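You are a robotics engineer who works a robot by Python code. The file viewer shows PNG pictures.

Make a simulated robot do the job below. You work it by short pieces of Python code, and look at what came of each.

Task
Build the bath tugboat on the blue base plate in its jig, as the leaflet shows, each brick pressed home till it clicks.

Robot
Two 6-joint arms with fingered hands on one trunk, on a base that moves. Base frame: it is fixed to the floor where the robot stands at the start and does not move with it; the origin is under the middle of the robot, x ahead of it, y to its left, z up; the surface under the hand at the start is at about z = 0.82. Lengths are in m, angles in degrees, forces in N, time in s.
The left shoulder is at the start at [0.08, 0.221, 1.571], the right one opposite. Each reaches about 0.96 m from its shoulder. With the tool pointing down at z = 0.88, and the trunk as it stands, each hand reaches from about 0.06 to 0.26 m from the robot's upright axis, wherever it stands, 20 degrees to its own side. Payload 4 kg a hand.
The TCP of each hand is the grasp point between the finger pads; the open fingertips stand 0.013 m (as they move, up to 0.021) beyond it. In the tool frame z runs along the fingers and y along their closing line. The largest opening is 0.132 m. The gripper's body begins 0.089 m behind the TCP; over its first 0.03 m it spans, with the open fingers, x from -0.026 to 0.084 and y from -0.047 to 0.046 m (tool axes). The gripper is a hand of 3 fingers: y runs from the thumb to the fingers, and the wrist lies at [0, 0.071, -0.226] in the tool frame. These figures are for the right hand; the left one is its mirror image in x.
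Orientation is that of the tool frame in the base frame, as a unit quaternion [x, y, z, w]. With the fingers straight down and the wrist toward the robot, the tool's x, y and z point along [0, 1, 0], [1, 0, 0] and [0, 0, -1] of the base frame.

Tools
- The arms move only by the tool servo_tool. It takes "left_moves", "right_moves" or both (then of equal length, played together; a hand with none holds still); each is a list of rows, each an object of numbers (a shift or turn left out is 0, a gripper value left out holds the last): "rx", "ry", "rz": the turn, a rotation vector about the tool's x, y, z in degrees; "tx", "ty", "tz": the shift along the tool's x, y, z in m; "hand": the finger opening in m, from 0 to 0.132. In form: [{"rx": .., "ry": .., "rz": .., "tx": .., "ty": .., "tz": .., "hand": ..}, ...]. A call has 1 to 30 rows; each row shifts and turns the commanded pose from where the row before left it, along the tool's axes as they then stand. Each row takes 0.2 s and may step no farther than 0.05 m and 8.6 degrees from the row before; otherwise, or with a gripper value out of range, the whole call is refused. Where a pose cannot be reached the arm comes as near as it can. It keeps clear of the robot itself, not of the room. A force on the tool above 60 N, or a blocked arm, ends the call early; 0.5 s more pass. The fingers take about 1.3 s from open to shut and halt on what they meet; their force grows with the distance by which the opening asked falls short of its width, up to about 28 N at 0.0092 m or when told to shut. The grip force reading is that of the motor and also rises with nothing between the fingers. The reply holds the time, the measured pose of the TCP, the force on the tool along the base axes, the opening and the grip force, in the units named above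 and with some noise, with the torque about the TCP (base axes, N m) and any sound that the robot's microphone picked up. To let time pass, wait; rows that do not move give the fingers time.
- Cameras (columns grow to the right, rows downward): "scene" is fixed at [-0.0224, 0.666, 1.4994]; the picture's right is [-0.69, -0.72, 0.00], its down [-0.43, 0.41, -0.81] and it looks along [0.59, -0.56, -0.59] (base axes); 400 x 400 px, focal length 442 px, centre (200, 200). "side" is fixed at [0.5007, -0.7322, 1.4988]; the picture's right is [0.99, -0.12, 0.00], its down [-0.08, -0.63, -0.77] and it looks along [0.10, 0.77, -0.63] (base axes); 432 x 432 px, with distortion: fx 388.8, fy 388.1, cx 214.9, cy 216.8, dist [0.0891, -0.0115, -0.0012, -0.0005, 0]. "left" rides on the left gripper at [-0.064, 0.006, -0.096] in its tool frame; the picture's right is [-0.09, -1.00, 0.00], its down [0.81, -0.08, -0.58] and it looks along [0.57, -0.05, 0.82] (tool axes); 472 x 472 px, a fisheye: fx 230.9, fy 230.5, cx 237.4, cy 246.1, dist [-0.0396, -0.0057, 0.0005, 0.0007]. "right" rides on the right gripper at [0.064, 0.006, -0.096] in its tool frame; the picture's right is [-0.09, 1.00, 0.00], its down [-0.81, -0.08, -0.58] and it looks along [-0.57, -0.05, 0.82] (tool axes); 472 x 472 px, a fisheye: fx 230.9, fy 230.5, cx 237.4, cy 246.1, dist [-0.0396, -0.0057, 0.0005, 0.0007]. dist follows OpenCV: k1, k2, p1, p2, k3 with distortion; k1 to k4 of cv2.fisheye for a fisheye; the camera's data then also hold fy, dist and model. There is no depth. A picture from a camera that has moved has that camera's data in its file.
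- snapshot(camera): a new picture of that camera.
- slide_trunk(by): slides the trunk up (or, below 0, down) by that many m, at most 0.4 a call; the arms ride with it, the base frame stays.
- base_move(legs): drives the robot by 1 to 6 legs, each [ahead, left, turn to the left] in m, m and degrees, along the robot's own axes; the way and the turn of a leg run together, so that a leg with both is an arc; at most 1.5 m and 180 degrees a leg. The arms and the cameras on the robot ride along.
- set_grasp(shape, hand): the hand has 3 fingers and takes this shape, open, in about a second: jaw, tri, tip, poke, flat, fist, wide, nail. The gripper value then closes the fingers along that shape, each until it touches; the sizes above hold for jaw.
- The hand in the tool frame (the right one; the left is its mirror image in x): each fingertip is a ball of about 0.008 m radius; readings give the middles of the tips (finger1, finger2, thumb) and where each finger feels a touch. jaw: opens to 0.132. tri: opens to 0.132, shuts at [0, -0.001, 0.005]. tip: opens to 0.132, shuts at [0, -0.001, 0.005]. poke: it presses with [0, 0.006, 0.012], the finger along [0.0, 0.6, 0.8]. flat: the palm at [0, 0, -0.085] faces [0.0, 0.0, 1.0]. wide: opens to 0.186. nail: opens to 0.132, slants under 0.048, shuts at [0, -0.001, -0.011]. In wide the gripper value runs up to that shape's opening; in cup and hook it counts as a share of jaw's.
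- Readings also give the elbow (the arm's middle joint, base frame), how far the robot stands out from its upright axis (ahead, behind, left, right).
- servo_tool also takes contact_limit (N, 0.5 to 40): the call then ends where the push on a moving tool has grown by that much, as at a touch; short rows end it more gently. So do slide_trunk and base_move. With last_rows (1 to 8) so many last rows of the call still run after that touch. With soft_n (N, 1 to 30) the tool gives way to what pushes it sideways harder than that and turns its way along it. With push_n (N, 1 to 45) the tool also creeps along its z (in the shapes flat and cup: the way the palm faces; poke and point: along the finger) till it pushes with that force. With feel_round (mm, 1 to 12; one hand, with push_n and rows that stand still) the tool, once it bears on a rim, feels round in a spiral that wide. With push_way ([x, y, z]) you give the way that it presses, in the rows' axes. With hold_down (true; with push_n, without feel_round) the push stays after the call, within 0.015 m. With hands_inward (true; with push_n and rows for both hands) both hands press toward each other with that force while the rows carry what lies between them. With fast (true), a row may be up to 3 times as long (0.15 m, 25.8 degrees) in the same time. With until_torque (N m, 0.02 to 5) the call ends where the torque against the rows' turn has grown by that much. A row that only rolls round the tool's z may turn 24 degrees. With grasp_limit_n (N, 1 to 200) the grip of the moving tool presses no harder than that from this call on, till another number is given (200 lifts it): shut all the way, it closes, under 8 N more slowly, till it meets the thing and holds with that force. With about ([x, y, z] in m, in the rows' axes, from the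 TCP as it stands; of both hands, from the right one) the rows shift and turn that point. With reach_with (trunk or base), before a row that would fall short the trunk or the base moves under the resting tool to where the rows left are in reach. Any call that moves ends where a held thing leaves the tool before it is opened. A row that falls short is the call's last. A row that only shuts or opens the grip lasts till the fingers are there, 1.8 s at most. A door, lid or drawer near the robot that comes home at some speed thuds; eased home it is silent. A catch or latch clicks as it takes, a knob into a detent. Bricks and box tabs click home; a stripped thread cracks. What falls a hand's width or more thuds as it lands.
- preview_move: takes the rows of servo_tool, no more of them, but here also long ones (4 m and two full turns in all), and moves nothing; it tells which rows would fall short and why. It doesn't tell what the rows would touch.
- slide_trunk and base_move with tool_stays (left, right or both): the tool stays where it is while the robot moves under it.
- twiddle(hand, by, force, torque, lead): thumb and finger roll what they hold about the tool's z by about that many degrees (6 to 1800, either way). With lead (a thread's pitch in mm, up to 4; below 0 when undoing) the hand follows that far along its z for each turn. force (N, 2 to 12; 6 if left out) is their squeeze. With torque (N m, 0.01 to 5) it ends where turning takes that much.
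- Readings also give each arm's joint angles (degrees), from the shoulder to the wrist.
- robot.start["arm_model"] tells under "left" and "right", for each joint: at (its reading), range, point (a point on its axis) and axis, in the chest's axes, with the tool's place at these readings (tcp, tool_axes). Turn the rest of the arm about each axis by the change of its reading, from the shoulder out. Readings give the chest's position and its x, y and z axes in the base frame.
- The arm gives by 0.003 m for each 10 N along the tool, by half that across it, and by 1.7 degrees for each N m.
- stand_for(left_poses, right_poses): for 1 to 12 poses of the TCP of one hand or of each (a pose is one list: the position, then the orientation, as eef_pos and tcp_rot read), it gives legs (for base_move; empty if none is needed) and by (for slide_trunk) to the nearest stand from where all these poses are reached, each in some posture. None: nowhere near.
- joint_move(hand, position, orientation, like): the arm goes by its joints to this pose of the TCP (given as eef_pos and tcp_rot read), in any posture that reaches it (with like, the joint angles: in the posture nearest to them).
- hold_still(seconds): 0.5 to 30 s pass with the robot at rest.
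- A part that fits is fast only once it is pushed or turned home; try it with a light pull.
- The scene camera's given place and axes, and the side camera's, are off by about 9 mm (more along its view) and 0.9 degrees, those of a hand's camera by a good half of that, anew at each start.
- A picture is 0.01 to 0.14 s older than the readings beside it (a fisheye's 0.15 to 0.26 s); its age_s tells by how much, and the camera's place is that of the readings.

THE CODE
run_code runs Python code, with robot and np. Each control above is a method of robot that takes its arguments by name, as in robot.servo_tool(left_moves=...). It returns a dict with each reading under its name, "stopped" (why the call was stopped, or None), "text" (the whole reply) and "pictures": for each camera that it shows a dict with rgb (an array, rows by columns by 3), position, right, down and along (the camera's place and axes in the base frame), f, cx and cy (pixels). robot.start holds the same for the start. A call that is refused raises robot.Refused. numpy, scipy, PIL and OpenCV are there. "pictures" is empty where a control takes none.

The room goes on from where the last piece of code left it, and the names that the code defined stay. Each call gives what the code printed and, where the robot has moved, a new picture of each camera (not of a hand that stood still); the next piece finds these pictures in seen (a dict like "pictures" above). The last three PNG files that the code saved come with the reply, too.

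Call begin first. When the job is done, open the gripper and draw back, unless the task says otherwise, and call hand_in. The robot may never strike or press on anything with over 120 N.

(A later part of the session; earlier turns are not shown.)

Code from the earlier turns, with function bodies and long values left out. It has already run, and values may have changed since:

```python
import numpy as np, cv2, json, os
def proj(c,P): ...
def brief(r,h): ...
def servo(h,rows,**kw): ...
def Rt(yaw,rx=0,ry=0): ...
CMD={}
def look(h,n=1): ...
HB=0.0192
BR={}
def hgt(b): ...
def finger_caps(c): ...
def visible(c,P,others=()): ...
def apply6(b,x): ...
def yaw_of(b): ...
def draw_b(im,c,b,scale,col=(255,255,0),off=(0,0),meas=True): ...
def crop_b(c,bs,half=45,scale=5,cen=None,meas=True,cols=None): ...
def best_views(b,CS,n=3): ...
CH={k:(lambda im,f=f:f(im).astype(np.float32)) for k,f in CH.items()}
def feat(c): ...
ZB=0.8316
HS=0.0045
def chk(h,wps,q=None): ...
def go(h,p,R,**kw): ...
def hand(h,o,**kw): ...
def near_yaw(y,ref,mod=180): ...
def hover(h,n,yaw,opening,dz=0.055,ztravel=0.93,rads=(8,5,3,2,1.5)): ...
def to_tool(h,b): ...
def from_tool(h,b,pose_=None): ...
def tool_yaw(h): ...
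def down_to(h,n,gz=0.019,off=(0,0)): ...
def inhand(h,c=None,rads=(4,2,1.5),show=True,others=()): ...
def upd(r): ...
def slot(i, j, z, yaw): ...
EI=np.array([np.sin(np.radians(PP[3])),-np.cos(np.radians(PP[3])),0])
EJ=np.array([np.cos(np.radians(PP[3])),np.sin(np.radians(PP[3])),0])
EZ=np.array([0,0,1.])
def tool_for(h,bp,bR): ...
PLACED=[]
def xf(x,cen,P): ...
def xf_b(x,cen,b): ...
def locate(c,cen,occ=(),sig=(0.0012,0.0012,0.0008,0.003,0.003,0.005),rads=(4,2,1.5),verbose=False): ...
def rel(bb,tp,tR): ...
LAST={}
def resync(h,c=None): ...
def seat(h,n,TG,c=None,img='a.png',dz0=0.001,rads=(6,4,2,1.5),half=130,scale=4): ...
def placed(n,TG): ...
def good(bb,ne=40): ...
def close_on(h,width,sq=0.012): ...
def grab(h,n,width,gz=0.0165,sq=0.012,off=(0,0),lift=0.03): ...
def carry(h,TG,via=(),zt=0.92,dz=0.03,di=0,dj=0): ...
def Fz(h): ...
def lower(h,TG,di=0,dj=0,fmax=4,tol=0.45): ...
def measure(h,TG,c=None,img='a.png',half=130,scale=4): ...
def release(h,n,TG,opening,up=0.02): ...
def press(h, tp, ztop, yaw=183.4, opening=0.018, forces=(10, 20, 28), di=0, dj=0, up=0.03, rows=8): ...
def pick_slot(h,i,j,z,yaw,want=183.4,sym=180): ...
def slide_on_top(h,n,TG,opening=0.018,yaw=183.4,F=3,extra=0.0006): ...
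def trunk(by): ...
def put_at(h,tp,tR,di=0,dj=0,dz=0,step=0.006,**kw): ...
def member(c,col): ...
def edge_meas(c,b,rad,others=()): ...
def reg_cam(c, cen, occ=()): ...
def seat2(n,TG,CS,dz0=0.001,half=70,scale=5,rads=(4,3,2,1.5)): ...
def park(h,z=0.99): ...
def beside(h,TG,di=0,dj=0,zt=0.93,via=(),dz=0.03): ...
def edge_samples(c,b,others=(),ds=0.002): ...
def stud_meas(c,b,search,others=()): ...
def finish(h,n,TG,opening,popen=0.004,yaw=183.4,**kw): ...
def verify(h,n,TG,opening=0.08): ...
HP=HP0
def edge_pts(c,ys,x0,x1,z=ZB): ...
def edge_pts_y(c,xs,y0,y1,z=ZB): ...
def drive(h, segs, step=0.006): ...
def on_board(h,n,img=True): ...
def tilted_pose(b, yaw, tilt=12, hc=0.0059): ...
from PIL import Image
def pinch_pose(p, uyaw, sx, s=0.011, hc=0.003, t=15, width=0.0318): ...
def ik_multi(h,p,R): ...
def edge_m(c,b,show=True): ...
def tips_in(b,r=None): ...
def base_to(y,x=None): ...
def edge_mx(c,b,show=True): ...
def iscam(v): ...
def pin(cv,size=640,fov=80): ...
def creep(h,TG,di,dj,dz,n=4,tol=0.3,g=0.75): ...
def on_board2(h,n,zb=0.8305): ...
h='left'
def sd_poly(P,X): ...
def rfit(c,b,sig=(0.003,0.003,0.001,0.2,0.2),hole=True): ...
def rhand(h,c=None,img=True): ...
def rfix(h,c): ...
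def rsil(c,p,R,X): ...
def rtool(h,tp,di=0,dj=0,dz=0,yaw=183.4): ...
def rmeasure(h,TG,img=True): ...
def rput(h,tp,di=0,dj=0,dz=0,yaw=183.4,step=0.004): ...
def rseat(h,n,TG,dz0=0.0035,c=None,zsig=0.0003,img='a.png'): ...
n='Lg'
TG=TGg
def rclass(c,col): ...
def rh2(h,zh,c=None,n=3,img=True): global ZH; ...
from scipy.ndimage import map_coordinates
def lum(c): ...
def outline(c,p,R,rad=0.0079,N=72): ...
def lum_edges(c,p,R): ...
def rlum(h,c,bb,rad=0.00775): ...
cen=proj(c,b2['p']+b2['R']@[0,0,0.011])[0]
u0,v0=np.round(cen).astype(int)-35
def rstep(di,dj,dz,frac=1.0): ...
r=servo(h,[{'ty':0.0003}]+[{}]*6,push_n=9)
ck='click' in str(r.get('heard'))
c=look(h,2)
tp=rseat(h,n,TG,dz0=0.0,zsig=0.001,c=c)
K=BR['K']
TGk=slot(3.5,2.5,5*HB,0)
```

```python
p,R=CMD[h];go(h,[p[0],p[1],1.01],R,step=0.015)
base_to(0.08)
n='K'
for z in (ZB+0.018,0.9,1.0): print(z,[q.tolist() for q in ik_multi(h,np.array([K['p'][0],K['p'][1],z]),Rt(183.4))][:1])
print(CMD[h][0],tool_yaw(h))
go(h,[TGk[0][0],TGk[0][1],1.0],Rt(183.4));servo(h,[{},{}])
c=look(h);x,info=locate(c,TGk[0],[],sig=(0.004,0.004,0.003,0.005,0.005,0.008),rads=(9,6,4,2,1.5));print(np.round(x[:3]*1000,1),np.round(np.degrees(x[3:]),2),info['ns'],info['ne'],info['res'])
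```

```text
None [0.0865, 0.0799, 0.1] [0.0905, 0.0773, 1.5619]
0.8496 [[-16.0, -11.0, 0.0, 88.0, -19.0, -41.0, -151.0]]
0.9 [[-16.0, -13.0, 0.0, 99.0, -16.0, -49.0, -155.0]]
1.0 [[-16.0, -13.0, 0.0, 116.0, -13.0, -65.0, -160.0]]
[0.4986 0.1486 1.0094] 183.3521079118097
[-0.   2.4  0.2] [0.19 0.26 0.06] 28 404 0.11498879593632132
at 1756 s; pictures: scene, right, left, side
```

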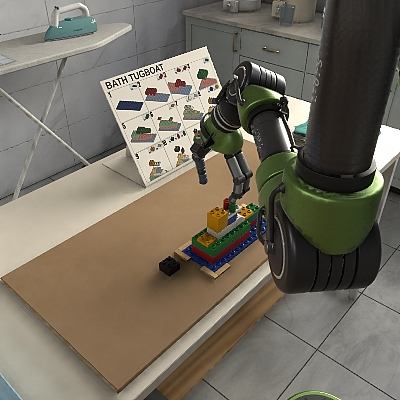

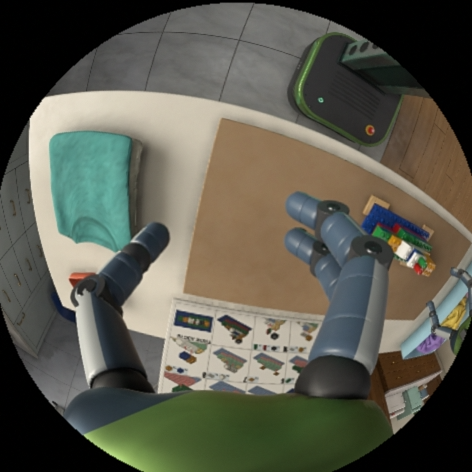

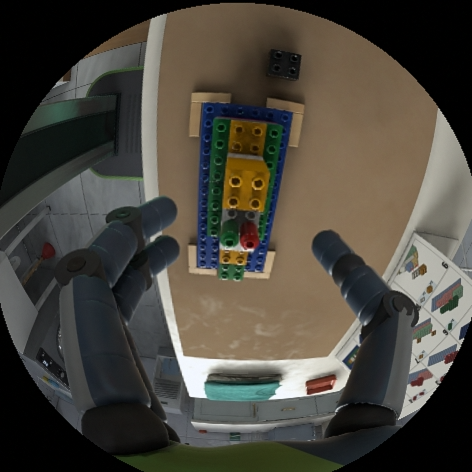

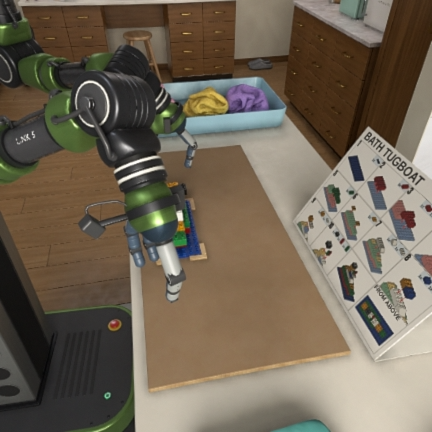

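```python
c=hover(h,n,183.4,0.046,ztravel=0.99)
print(BR[n]['p'],yaw_of(BR[n]),BR[n]['col'],CH.get(BR[n]['col']))
```

```text
cmd err (array([0. , 0.1, 0. ]), array([-0.1 , -0.02, -0.04]))
K [0.518  0.2274 0.8311] yaw 3.7 up [ 0. -0.] res 0.24 (55, 4)
[0.518  0.2274 0.8311] 3.746152850107733 k <function <lambda> at 0x7fc012b43240>
at 1759 s; pictures: scene, left, side, a.png
```

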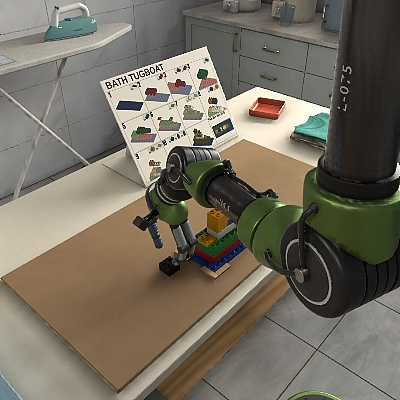

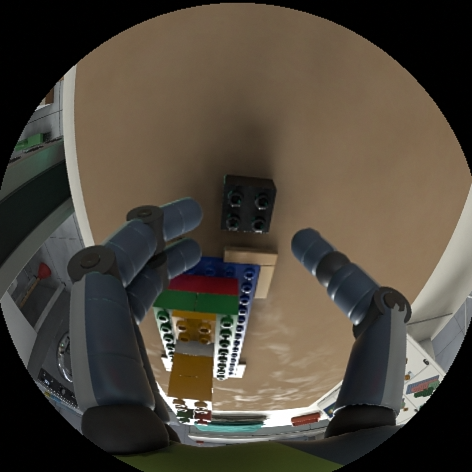

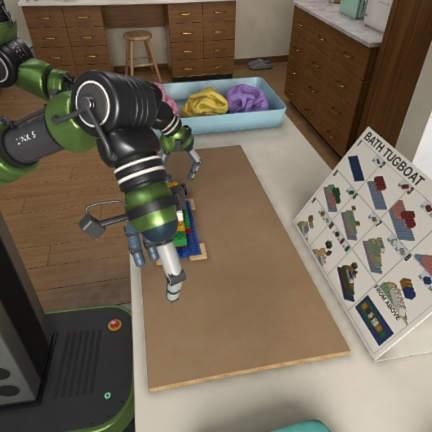

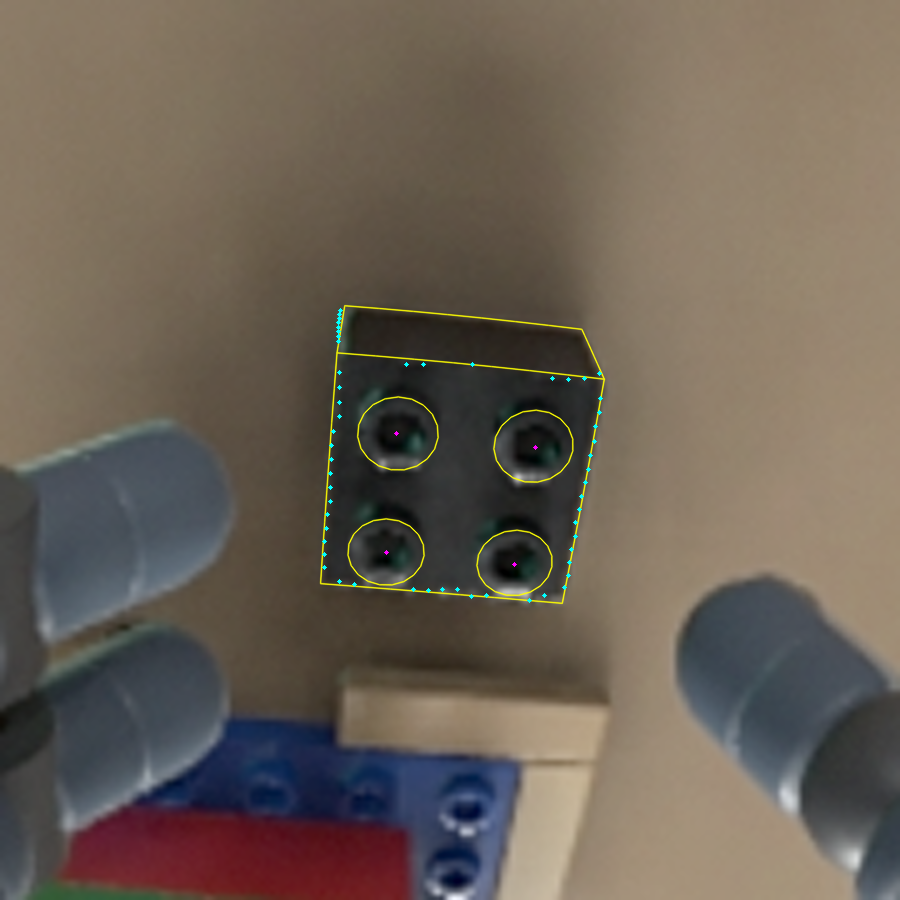

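```python
grab(h,n,0.0318,gz=0.018,sq=0.010)
c=look(h,3);c,bb=inhand(h,c);Image.fromarray(crop_b(c,[bb],70,7)).save('a.png')
```

```text
t=1760.7 left p=[0.5185 0.2281 0.8497] yaw=-176.2 z=[-0.0014 -0.0015 -1.    ] F=[-0.5, -0.2, -0.3] T=[-0.01, -0.01, -0.02] open=0.0462 g=0.0 stop=None
K [0.5186 0.2266 0.8312] yaw 3.2 up [0. 0.] res 0.15 (49, 4)
in tool mm [ 0.7938 -0.6027 17.8928]
t=1764.8 left p=[0.5186 0.2262 0.8471] yaw=-176.2 z=[-0.0014 -0.0015 -1.    ] F=[-0.4, -0.7, -0.5] T=[-0.01, -0.02, 0.02] open=0.0285 g=19.3 stop=None
[[-0.012, 0.0213, 0.0046], [0.0123, 0.0226, 0.0051], [0.0001, -0.0214, 0.003]] [[-0.0116, 0.0159, 0.0048], [0.012, 0.0157, 0.0057], [-0.0004, -0.0162, 0.0037]]
in hand K mm [-0.1  0.8 16.1] up [-0.3  2. ] yaw -89.2 res 0.14 (34, 4) open 0.0285 g 19.2
[[-0.012, 0.0213, 0.0046], [0.0123, 0.0226, 0.0051], [0.0001, -0.0214, 0.003]] [[-0.0107, 0.0162, 0.0056], [0.0114, 0.0159, 0.0051], [-0.0003, -0.016, 0.0029]]
in hand K mm [-0.2  0.7 16. ] up [-0.3  2.1] yaw -89.3 res 0.14 (34, 4) open 0.0285 g 19.1
at 1768 s; pictures: scene, left, side, a.png
```

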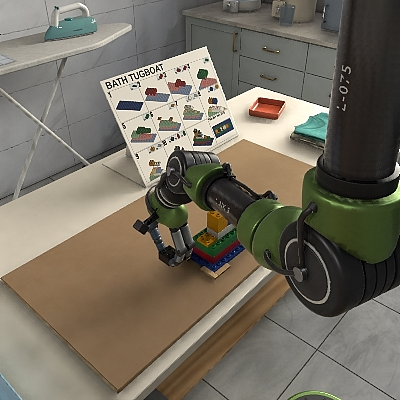

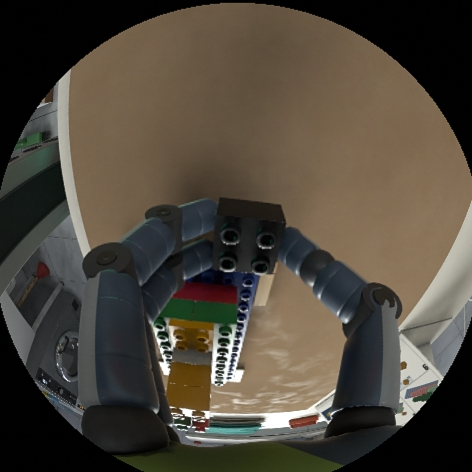

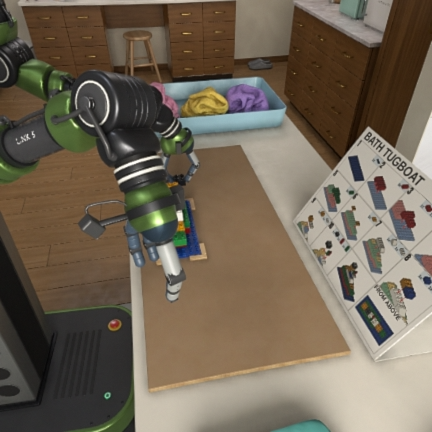

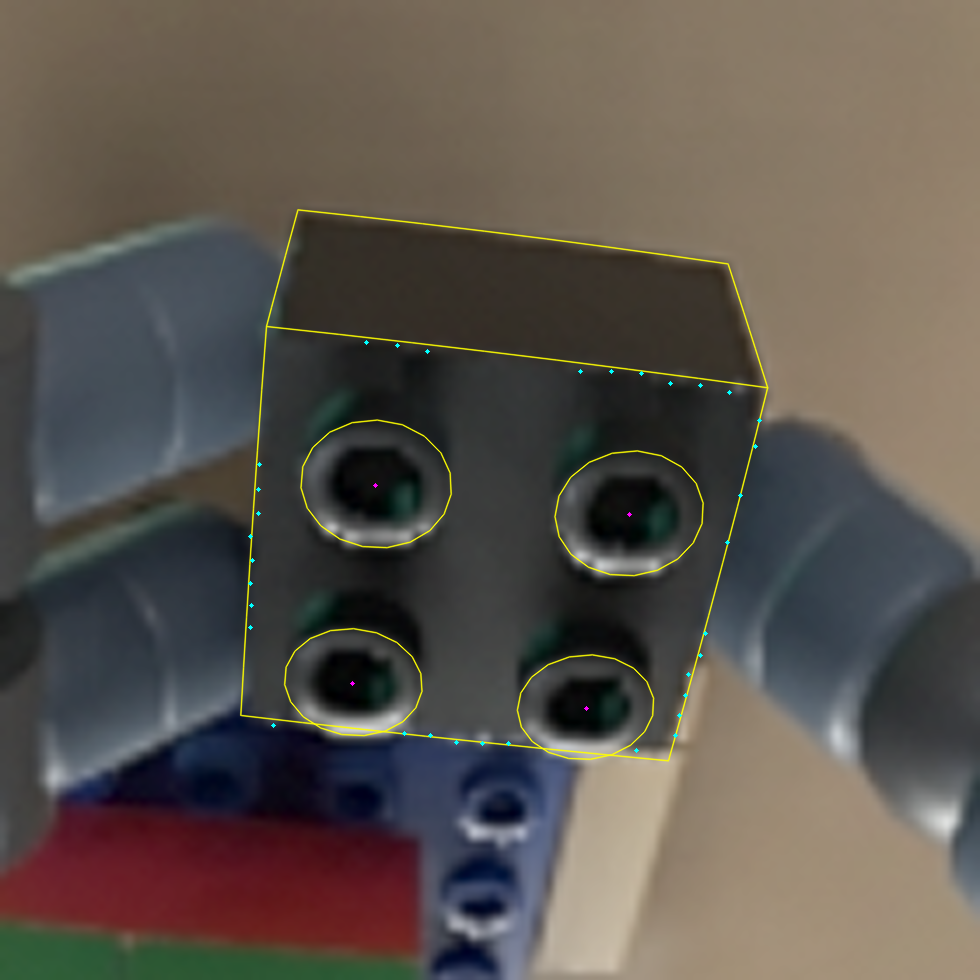

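```python
def edge_off(c,A,B,inside,N=14,lo=0.15,hi=0.85):
    L=lum(c);t=np.linspace(lo,hi,N);P=proj(c,A+(B-A)*t[:,None]);P2=proj(c,A+(B-A)*(t[:,None]+0.01));T=P2-P;T/=np.linalg.norm(T,axis=1)[:,None]
    Nn=np.c_[T[:,1],-T[:,0]];ci=proj(c,inside)[0]
    if ((P-ci)*Nn).sum()<0:Nn=-Nn
    s=np.arange(-3,3.01,0.25);o=[]
    for q,nn in zip(P,Nn):
        X=q+s[:,None]*nn;v=map_coordinates(L,[X[:,1],X[:,0]],order=3);g=np.abs(np.gradient(v));k=np.argmax(g[2:-2])+2;sl=slice(max(k-5,0),k+6);w=np.clip(g[sl]-0.4*g[k],0,None);o.append((s[sl]*w).sum()/w.sum())
    return np.round(o,1)
def kcheck(c,bb):
    ex=-c['cmd'][1][:,0];ax=[bb['R'][:,k]*sg for k in (0,1) for sg in (1,-1)];f=max(ax,key=lambda a:a@ex);u=bb['R'][:,2];s=np.cross(u,f);w=0.0159;P=bb['p'];cen=P+u*HB
    o=edge_off(c,P+w*f-w*s,P+w*f+w*s,cen);print('bottom edge px',o,'median',np.median(o))
    for sg in (1,-1): print(' upright',sg,edge_off(c,P+w*f+sg*w*s,P+w*f+sg*w*s+u*HB,cen,N=6))
kcheck(c,bb)
TG=pick_slot(h,3.5,2.5,5*HB,0,sym=90)
tp,tR=carry(h,TG,zt=0.995,dz=0.025);kcheck(LAST['c'],LAST['bb'])
```

```text
bottom edge px [ 0.  -0.  -0.4 -0.2  0.  -0.1 -0.4 -0.1 -0.1 -0.4 -0.2 -0.1 -0.4 -0.7] median -0.15000000000000002
 upright 1 [-0.3 -1.2 -0.5 -1.1 -1.1 -1.2]
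 upright -1 [-0.2 -0.2 -0.3 -0.3 -0.5 -0.1]
off slot [ 1.35  0.17 24.7 ] rot [-0.9 -0.2 -0.1] F [-0.  -0.3 -0.2] | hand [ 0.   0.2 16.6] g 18.3 0.12 (40, 4) | ref [ 0.2  1.1 -0.3] 16 240 0.11
bottom edge px [ 0.3 -0.1 -0.5  0.6  1.6 -0.1 -0.3  0.1  0.  -0.2 -0.6  0.1  1.7 -0.5] median -0.05
 upright 1 [-1.  -0.5 -0.7 -1.  -0.5 -0.2]
 upright -1 [ 2.5  0.6 -0.1 -0.3 -0.2 -0.1]
at 1773 s; pictures: scene, left, side, a.png
```

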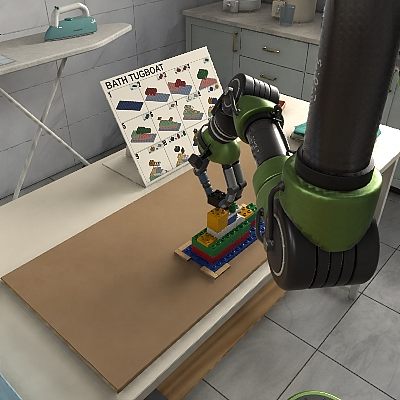

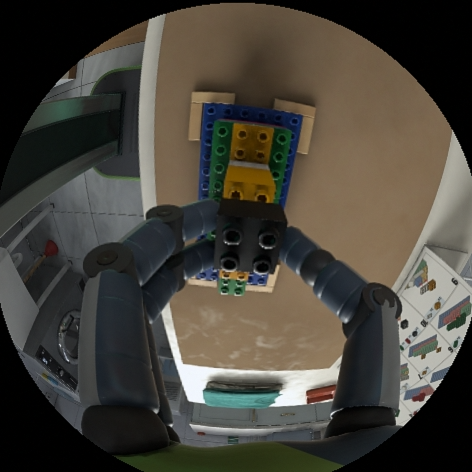

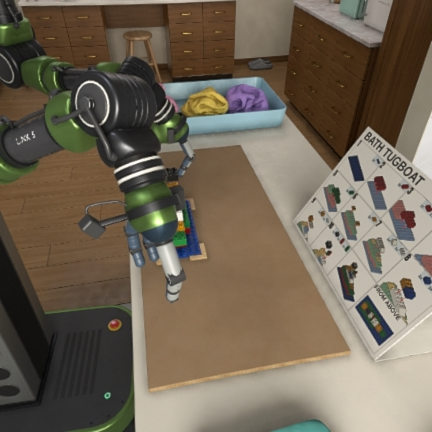

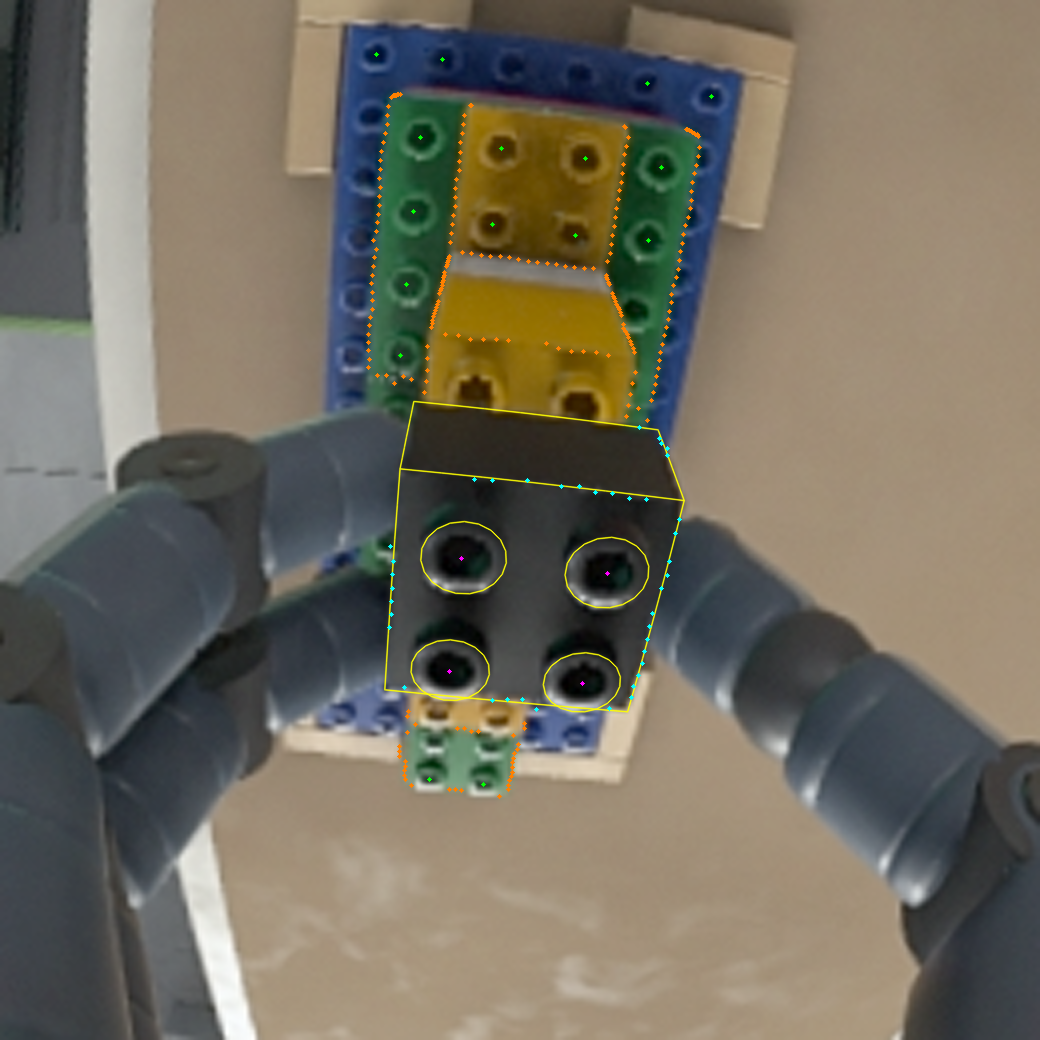

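```python
put_at(h,tp,tR,0.0,0.0,0.009);servo(h,[{},{}]);tp,tR=measure(h,TG)
creep(h,TG,0.5,0.1,6.0)
kcheck(LAST['c'],LAST['bb']);measure(h,TG,c=LAST['c'],half=75,scale=7)
```

```text
off slot [0.69 0.58 8.49] rot [ 0.1 -0.6  0.4] F [ 0.1 -0.2 -0.1] | hand [ 0.4  0.1 16.7] g 18.3 0.07 (47, 4) | ref [-0.3  1.4  0.1] 16 232 0.13
off slot [ 0.31 -0.27  6.38] rot [ 0.4 -0.5  0.3] F [ 0.2 -0.1  0.3] | hand [ 0.3  0.1 16.6] g 17.2 0.12 (45, 4) | ref [ 0.3  1.3 -0.2] 16 228 0.13
off slot [ 0.33 -0.18  6.34] rot [ 0.4 -0.5  0.3] F [ 0.1 -0.1 -0.1] | hand [ 0.3  0.  16.6] g 18.2 0.12 (45, 4) | ref [ 0.5  1.2 -0.4] 16 228 0.13
off slot [0.89 0.72 5.69] rot [ 0.2 -0.7  0.1] F [-0.1  0.2  0.1] | hand [ 0.3  0.1 16.6] g 17.8 0.12 (48, 4) | ref [-0.2  1.5  0.1] 16 226 0.13
off slot [0.54 0.05 5.69] rot [ 0.4 -0.5  0.3] F [0.2 0.1 0.2] | hand [ 0.3  0.  16.6] g 17.8 0.11 (44, 4) | ref [0.  1.5 0.2] 16 232 0.13
bottom edge px [ 0.5  0.2  0.1  0.7  0.4  0.3 -0.   0.5  0.5  0.1  0.4  0.3  0.3  0.1] median 0.3
 upright 1 [ 1.8  2.7 -0.7 -1.  -1.  -0.6]
 upright -1 [ 0.5 -0.  -0.1  2.   0.1  0.1]
off slot [0.54 0.05 5.69] rot [ 0.4 -0.5  0.3] F [0.2 0.1 0.2] | hand [ 0.3  0.  16.6] g 17.8 0.11 (44, 4) | ref [0.  1.5 0.2] 16 232 0.13
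at 1782 s; pictures: scene, left, side, a.png
```

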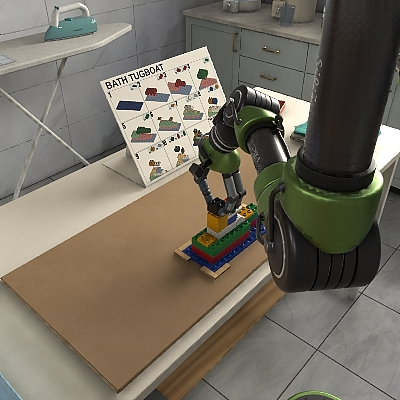

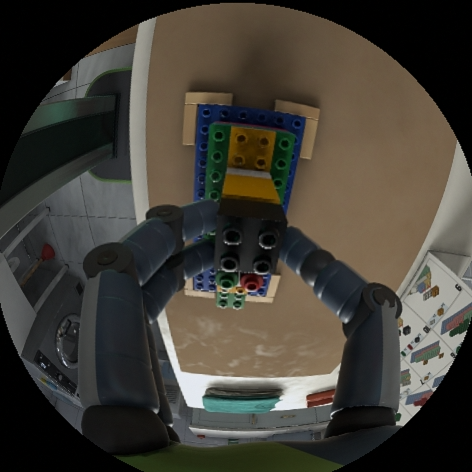

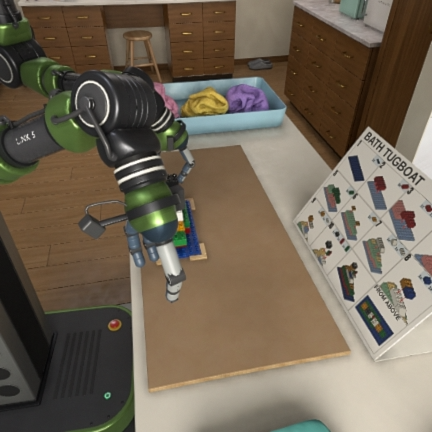

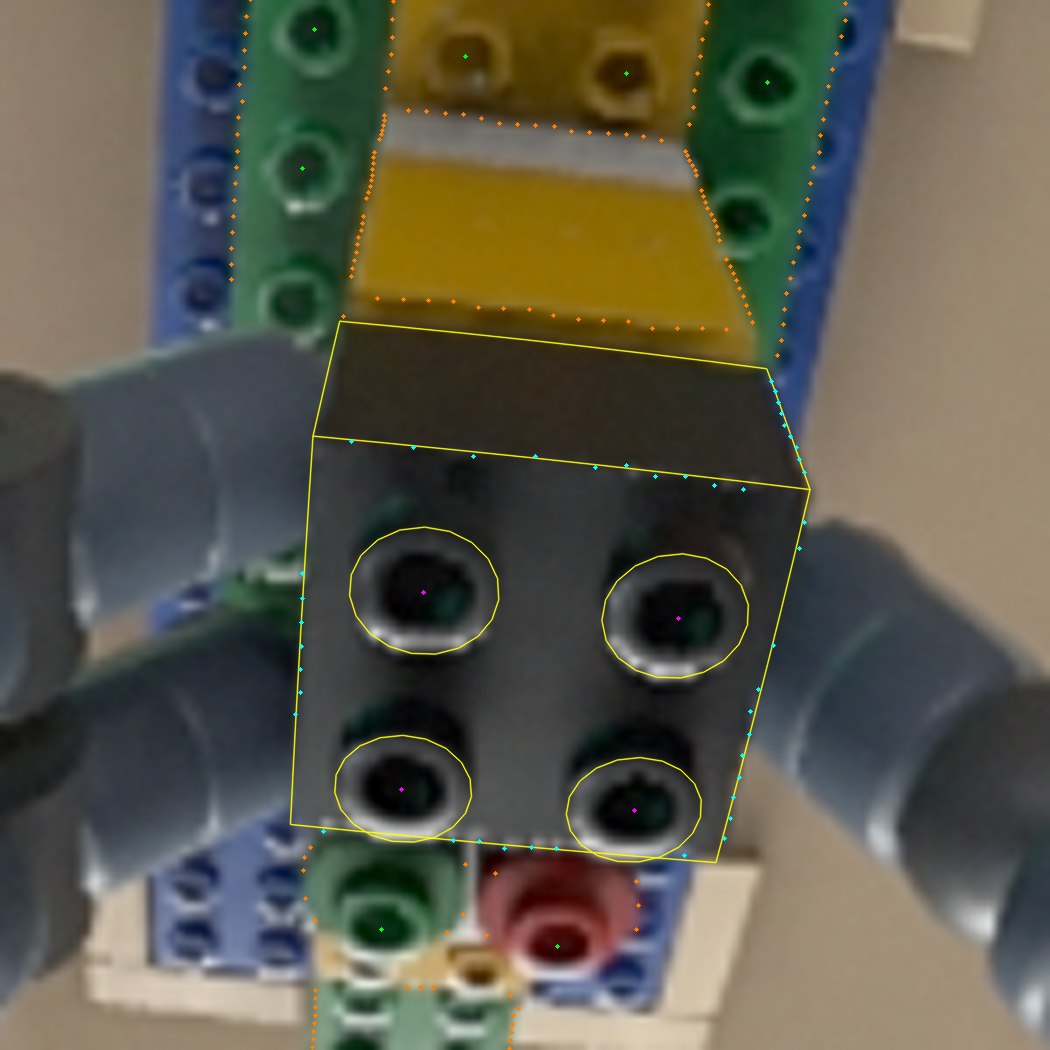

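```python
for k in range(5):
    p,R=CMD[h];go(h,p-[0,0,0.001],R);servo(h,[{},{},{}]);tp,tR=measure(h,TG,half=75,scale=7)
    if Fz(h)>2: break
```

```text
off slot [0.21 0.3  5.2 ] rot [ 0.4 -0.5  0.3] F [0.  0.3 0. ] | hand [ 0.2  0.1 16.5] g 17.9 0.12 (45, 4) | ref [-0.2  1.3 -0.2] 16 230 0.13
off slot [ 0.95 -0.05  3.4 ] rot [ 0.6 -0.6  0.3] F [ 0.1 -0.3 -0.2] | hand [ 0.4 -0.1 16.7] g 17.5 0.09 (46, 4) | ref [0.2 1.9 0.5] 17 225 0.13
off slot [0.95 0.15 3.03] rot [ 0.3 -0.9 -0.1] F [-0.1 -0.1  0.5] | hand [ 0.5  0.  16.7] g 17.4 0.10 (45, 4) | ref [-0.1  1.8 -0.2] 16 231 0.13
off slot [1.11 0.22 2.61] rot [-0.1 -1.2 -0.1] F [-0.4 -0.5  2.7] | hand [ 0.5  0.2 16.4] g 17.9 0.10 (45, 4) | ref [-0.3  1.9 -0.5] 16 233 0.13
at 1789 s; pictures: scene, left, side, a.png
```

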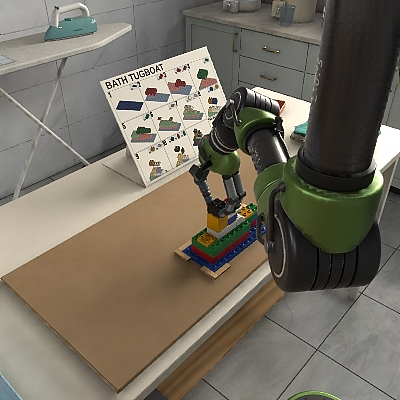

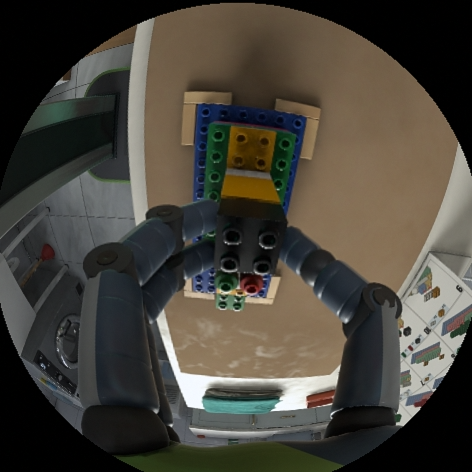

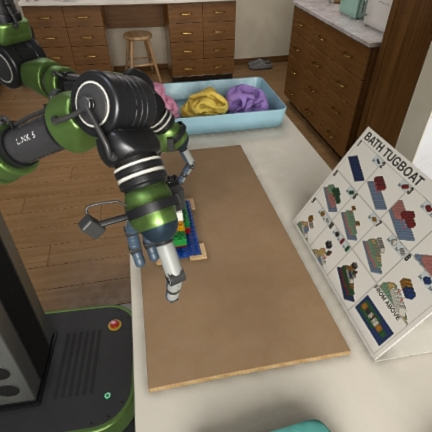

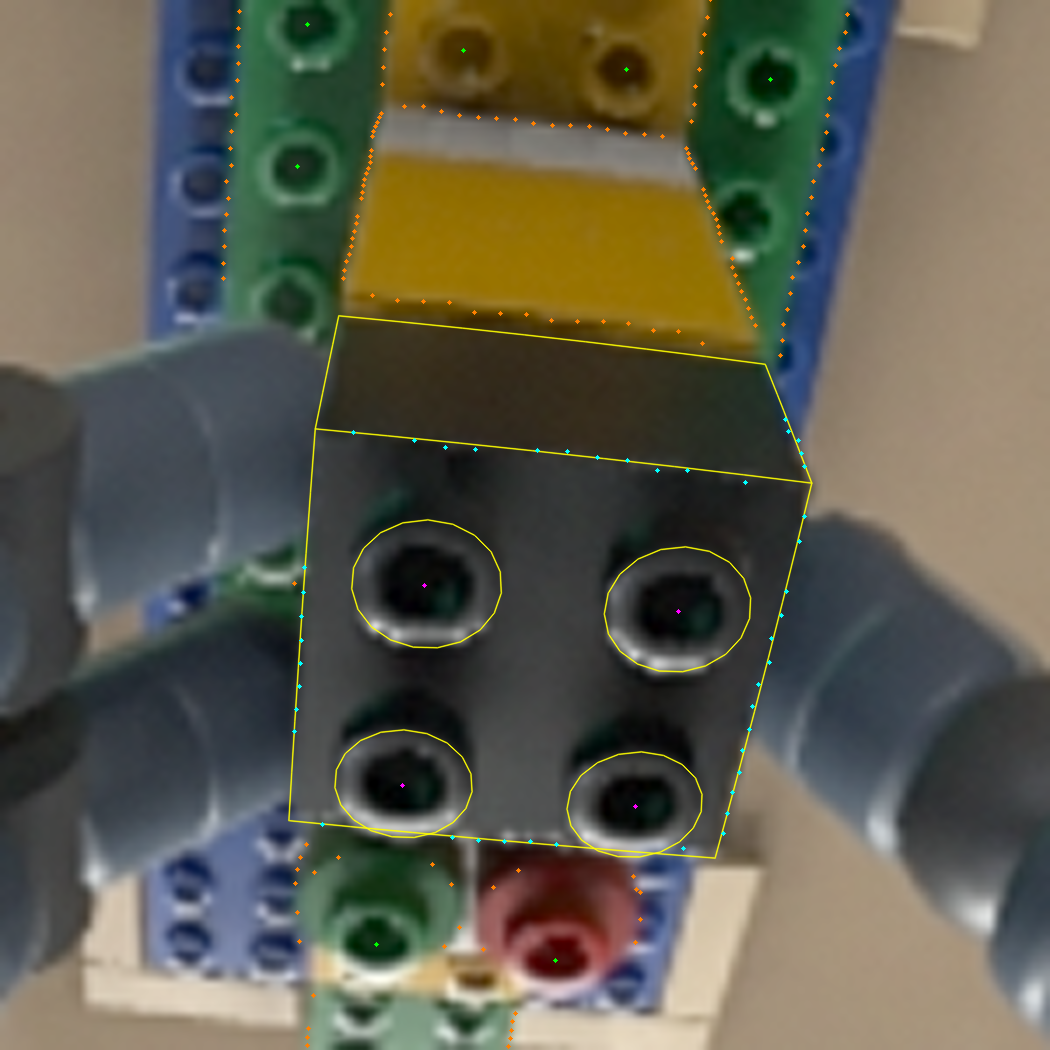

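```python
p,R=CMD[h];go(h,p+[0,0,0.0004],R)
tp,tR=release(h,n,TG,0.046);kcheck(LAST['c'],LAST['bb'])
seat(h,n,TG,c=look(h,2),dz0=0.003,half=70,scale=7)
```

```text
t=1790.0 left p=[0.4965 0.1076 0.9533] yaw=-176.1 z=[-0.0213  0.0035 -0.9998] F=[-0.4, 0.0, 0.7] T=[-0.01, 0.01, -0.02] open=0.0457 g=0.0 stop=None
K off slot (i,j,z) mm [ 0.92 -0.4   2.68] rot [-1.72 -1.02 -0.29] res 0.11 (56, 4) | ref [-0.3  1.6 -0.3] 19 281 0.11
bottom edge px [1.7 2.5 2.4 2.2 1.9 2.6 2.4 2.2 2.  2.4 2.5 2.4 2.1 0.6] median 2.3
 upright 1 [-1.9  1.3  2.6  1.7  0.4  0.1]
 upright -1 [ 1.   0.5  2.6  1.9 -0.2  0.1]
K off slot (i,j,z) mm [ 0.99 -0.33  2.82] rot [-1.48 -1.26 -0.4 ] res 0.11 (58, 4) | ref [-0.3  1.6 -0.3] 19 278 0.12
at 1793 s; pictures: scene, left, side, a.png
```

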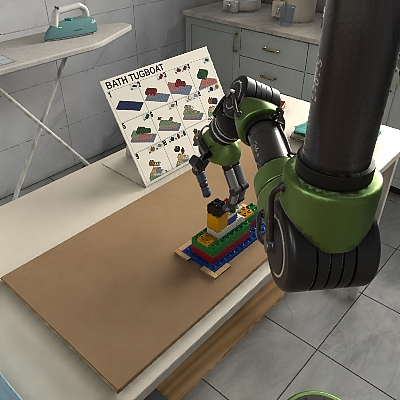

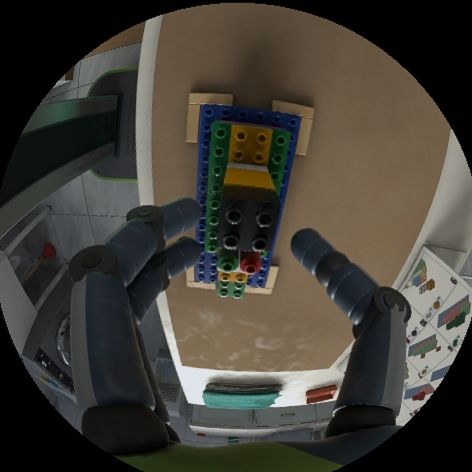

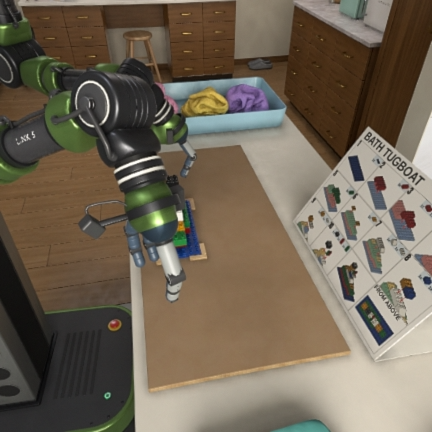

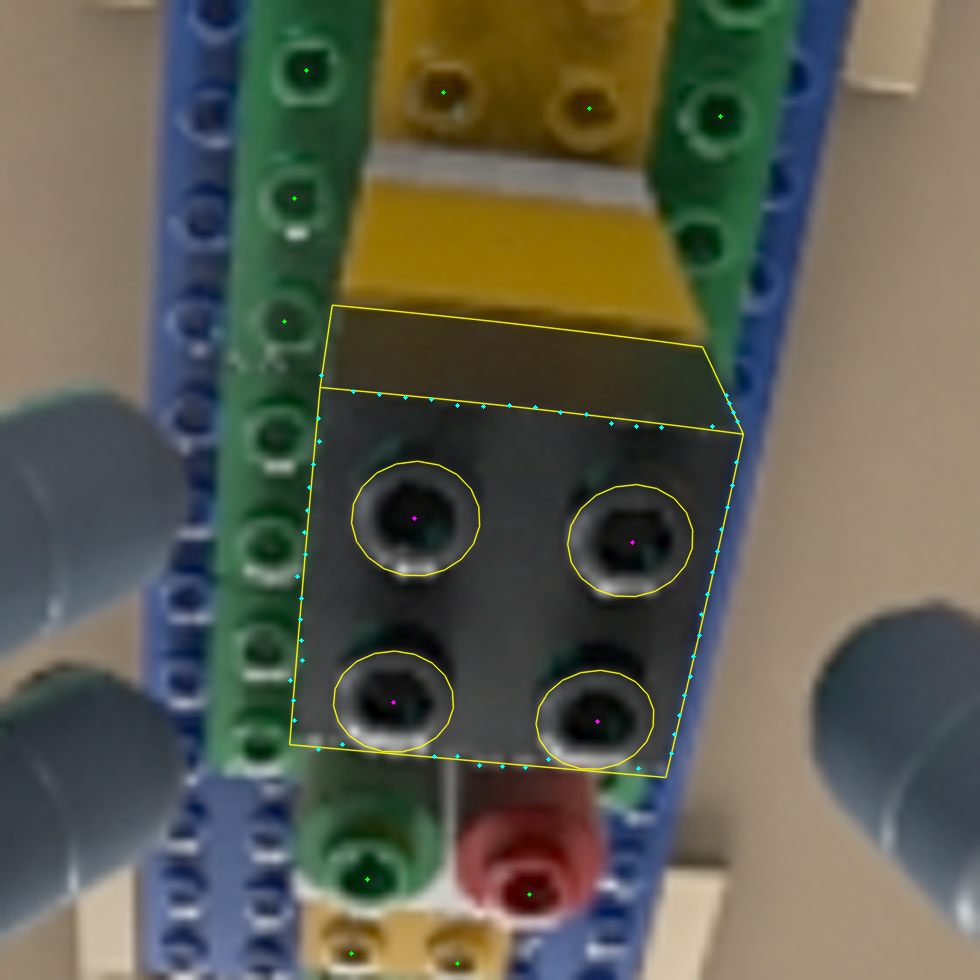

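```python
ck=press(h,tp,tp[2]+hgt(BR[n])+HS,yaw=183.4,opening=0.004,forces=(10,17))
ok=verify(h,n,TG);print(ck,ok)
seat(h,n,TG,c=look(h,2),dz0=0.0,rads=(4,3,2,1.5),half=70,scale=7)
```

```text
t=1799.4 left p=[0.4951 0.1084 0.9751] yaw=-176.7 z=[ 0.0001 -0.0028 -1.    ] F=[0.0, 0.5, 8.4] T=[0.03, -0.03, -0.01] open=0.0046 g=0.0 stop=None
   [heard] click
t=1801.6 left p=[0.4952 0.1085 0.9718] yaw=-176.8 z=[ 0.0015 -0.0042 -1.    ] F=[-0.8, 0.2, 16.2] T=[0.02, 0.03, 0.03] open=0.0038 g=0.0 stop=None
CLICK
K off slot (i,j,z) mm [0.41 0.04 0.3 ] rot [-0.31 -1.08  0.06] res 0.12 (57, 4) | ref [0.9 1.2 0.7] 24 320 0.15
home
True True
K off slot (i,j,z) mm [0.72 0.22 0.11] rot [ 0.14 -1.57  0.03] res 0.10 (57, 4) | ref [0.9 1.2 0.7] 24 324 0.16
at 1806 s; pictures: scene, left, side, a.png
```

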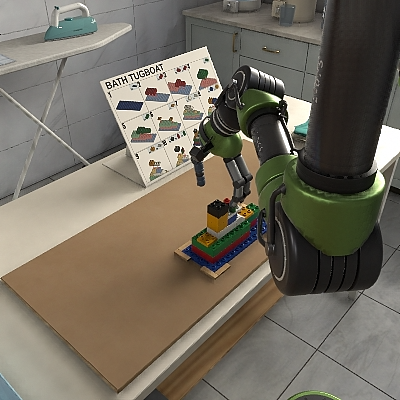

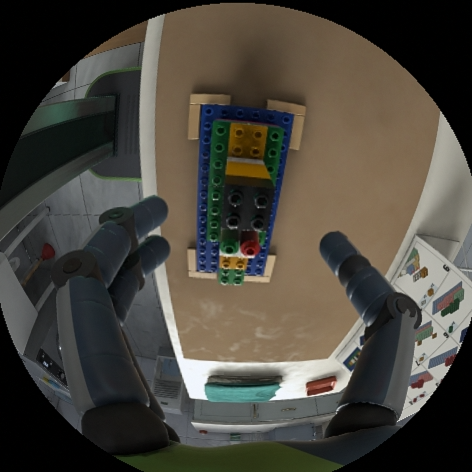

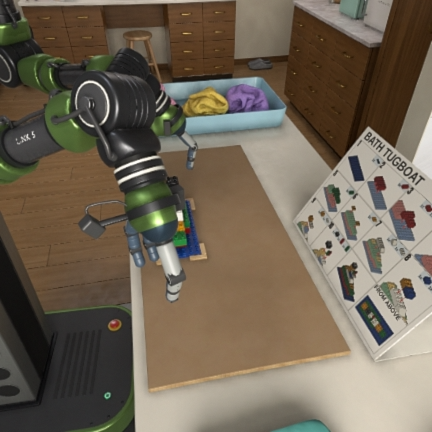

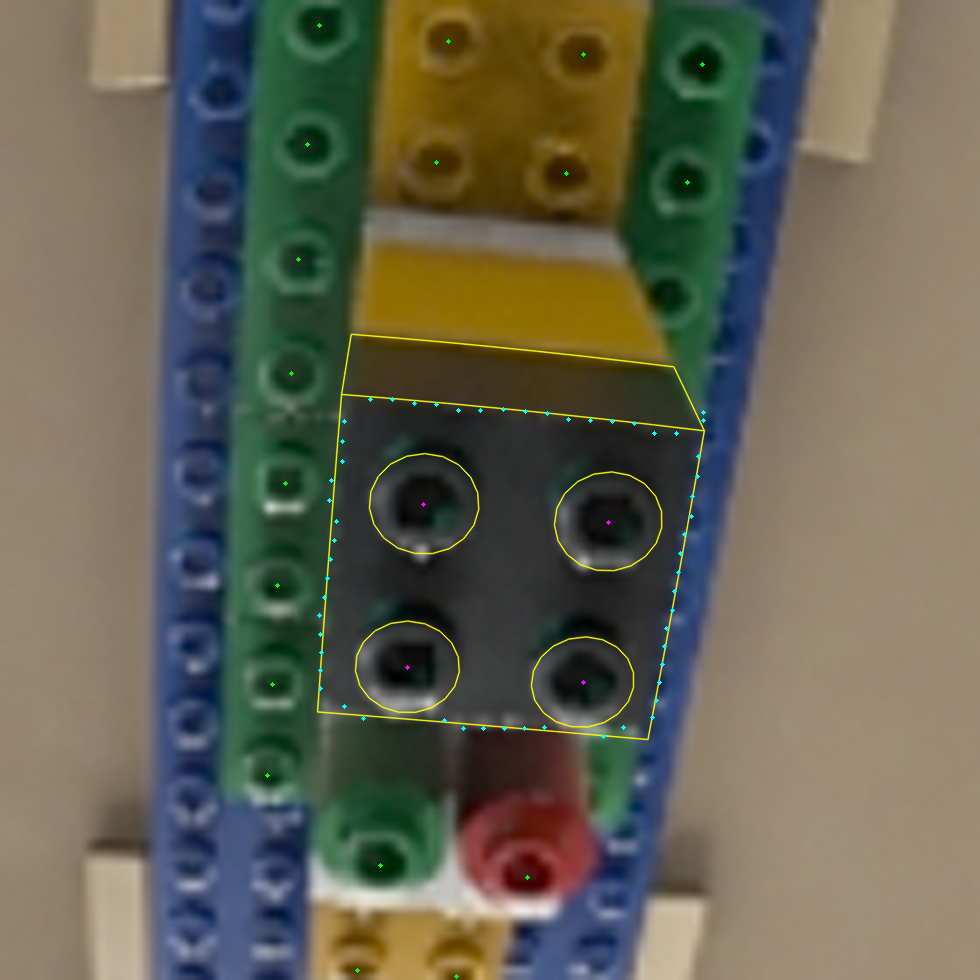

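```python
placed(n,TG);print([b['n'] for b in PLACED])
p,R=CMD[h];go(h,[p[0],p[1],1.05],R,step=0.015)
go(h,[0.48,0.42,1.08],Rt(215))
h='right';resync(h);print(CMD[h][0],tool_yaw(h))
hand(h,0.10)
print(ik_multi(h,np.array([0.41,0.0,0.95]),Rt(118)),ik_multi(h,np.array([0.41,0.0,1.04]),Rt(118)))
go(h,[0.41,-0.02,1.05],Rt(118));go(h,[0.40,-0.01,0.95],Rt(118),step=0.015);servo(h,[{},{}])
c=look(h,3)
cen=proj(c,slot(6,2.5,0.045,0)[0])[0];print(cen)
half=110;u0,v0=np.clip(np.round(cen).astype(int)-half,0,472-2*half)
Image.fromarray(c['rgb'][v0:v0+2*half,u0:u0+2*half]).rotate(180).resize((1100,1100),Image.LANCZOS).save('a.png')
```

```text
['Ra', 'Rb', 'Rc', 'Rd', 'R3', 'Ga', 'Gb', 'Ge', 'Gd', 'Gc', 'Pb', 'Pa', 'W', 'S', 'Ya', 'B', 'WP', 'Yb', 'Lr', 'Lg', 'K']
[ 0.4716 -0.3337  1.0809] 114.98790025644351
[array([ -44.,  -14.,    0.,  108.,  -39., -103.,  -81.])] [array([ -44.,  -12.,    0.,  122.,  -43., -115.,  -91.])]
  limit right [ 0.41 -0.02  1.05] [ -41.  -14.    0.  125.  -43. -114.  -95.] 0.0
Traceback (most recent call last):
  File "code246", line 7, in <module>
    go(h,[0.41,-0.02,1.05],Rt(118));go(h,[0.40,-0.01,0.95],Rt(118),step=0.015);servo(h,[{},{}])
    ~~^^^^^^^^^^^^^^^^^^^^^^^^^^^^^
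  File "code33", line 20, in go
    assert chk(h,[(p,R)]),'reach'
           ~~~^^^^^^^^^^^
AssertionError: reach
at 1811 s; pictures: scene, right, left, side
```

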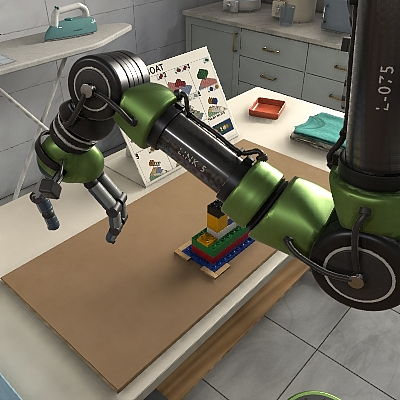

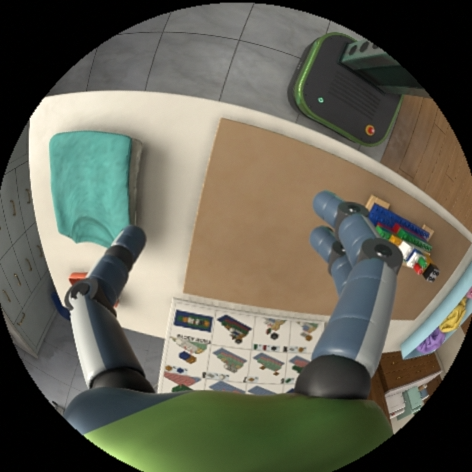

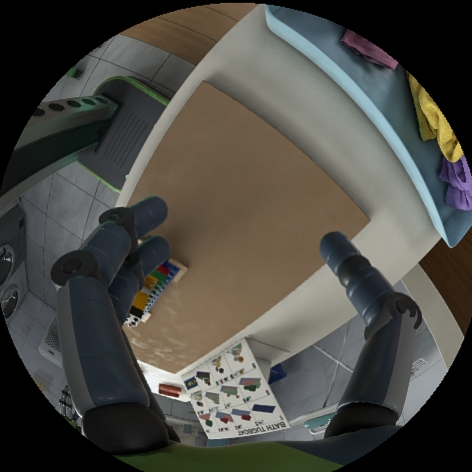

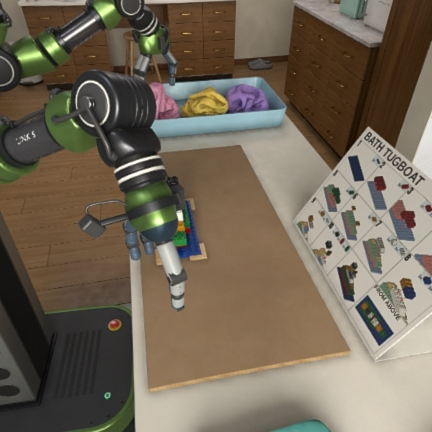

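```python
go(h,[0.43,-0.26,0.97],Rt(118),step=0.03);go(h,[0.40,-0.02,0.95],Rt(118),step=0.025);servo(h,[{},{}])
c=look(h,3)
cen=proj(c,slot(6,2.5,0.045,0)[0])[0];print(cen)
half=110;u0,v0=np.clip(np.round(cen).astype(int)-half,0,472-2*half)
Image.fromarray(c['rgb'][v0:v0+2*half,u0:u0+2*half]).rotate(180).resize((1100,1100),Image.LANCZOS).save('a.png')
```

```text
[268.3576 295.4547]
at 1817 s; pictures: scene, right, side, a.png
```

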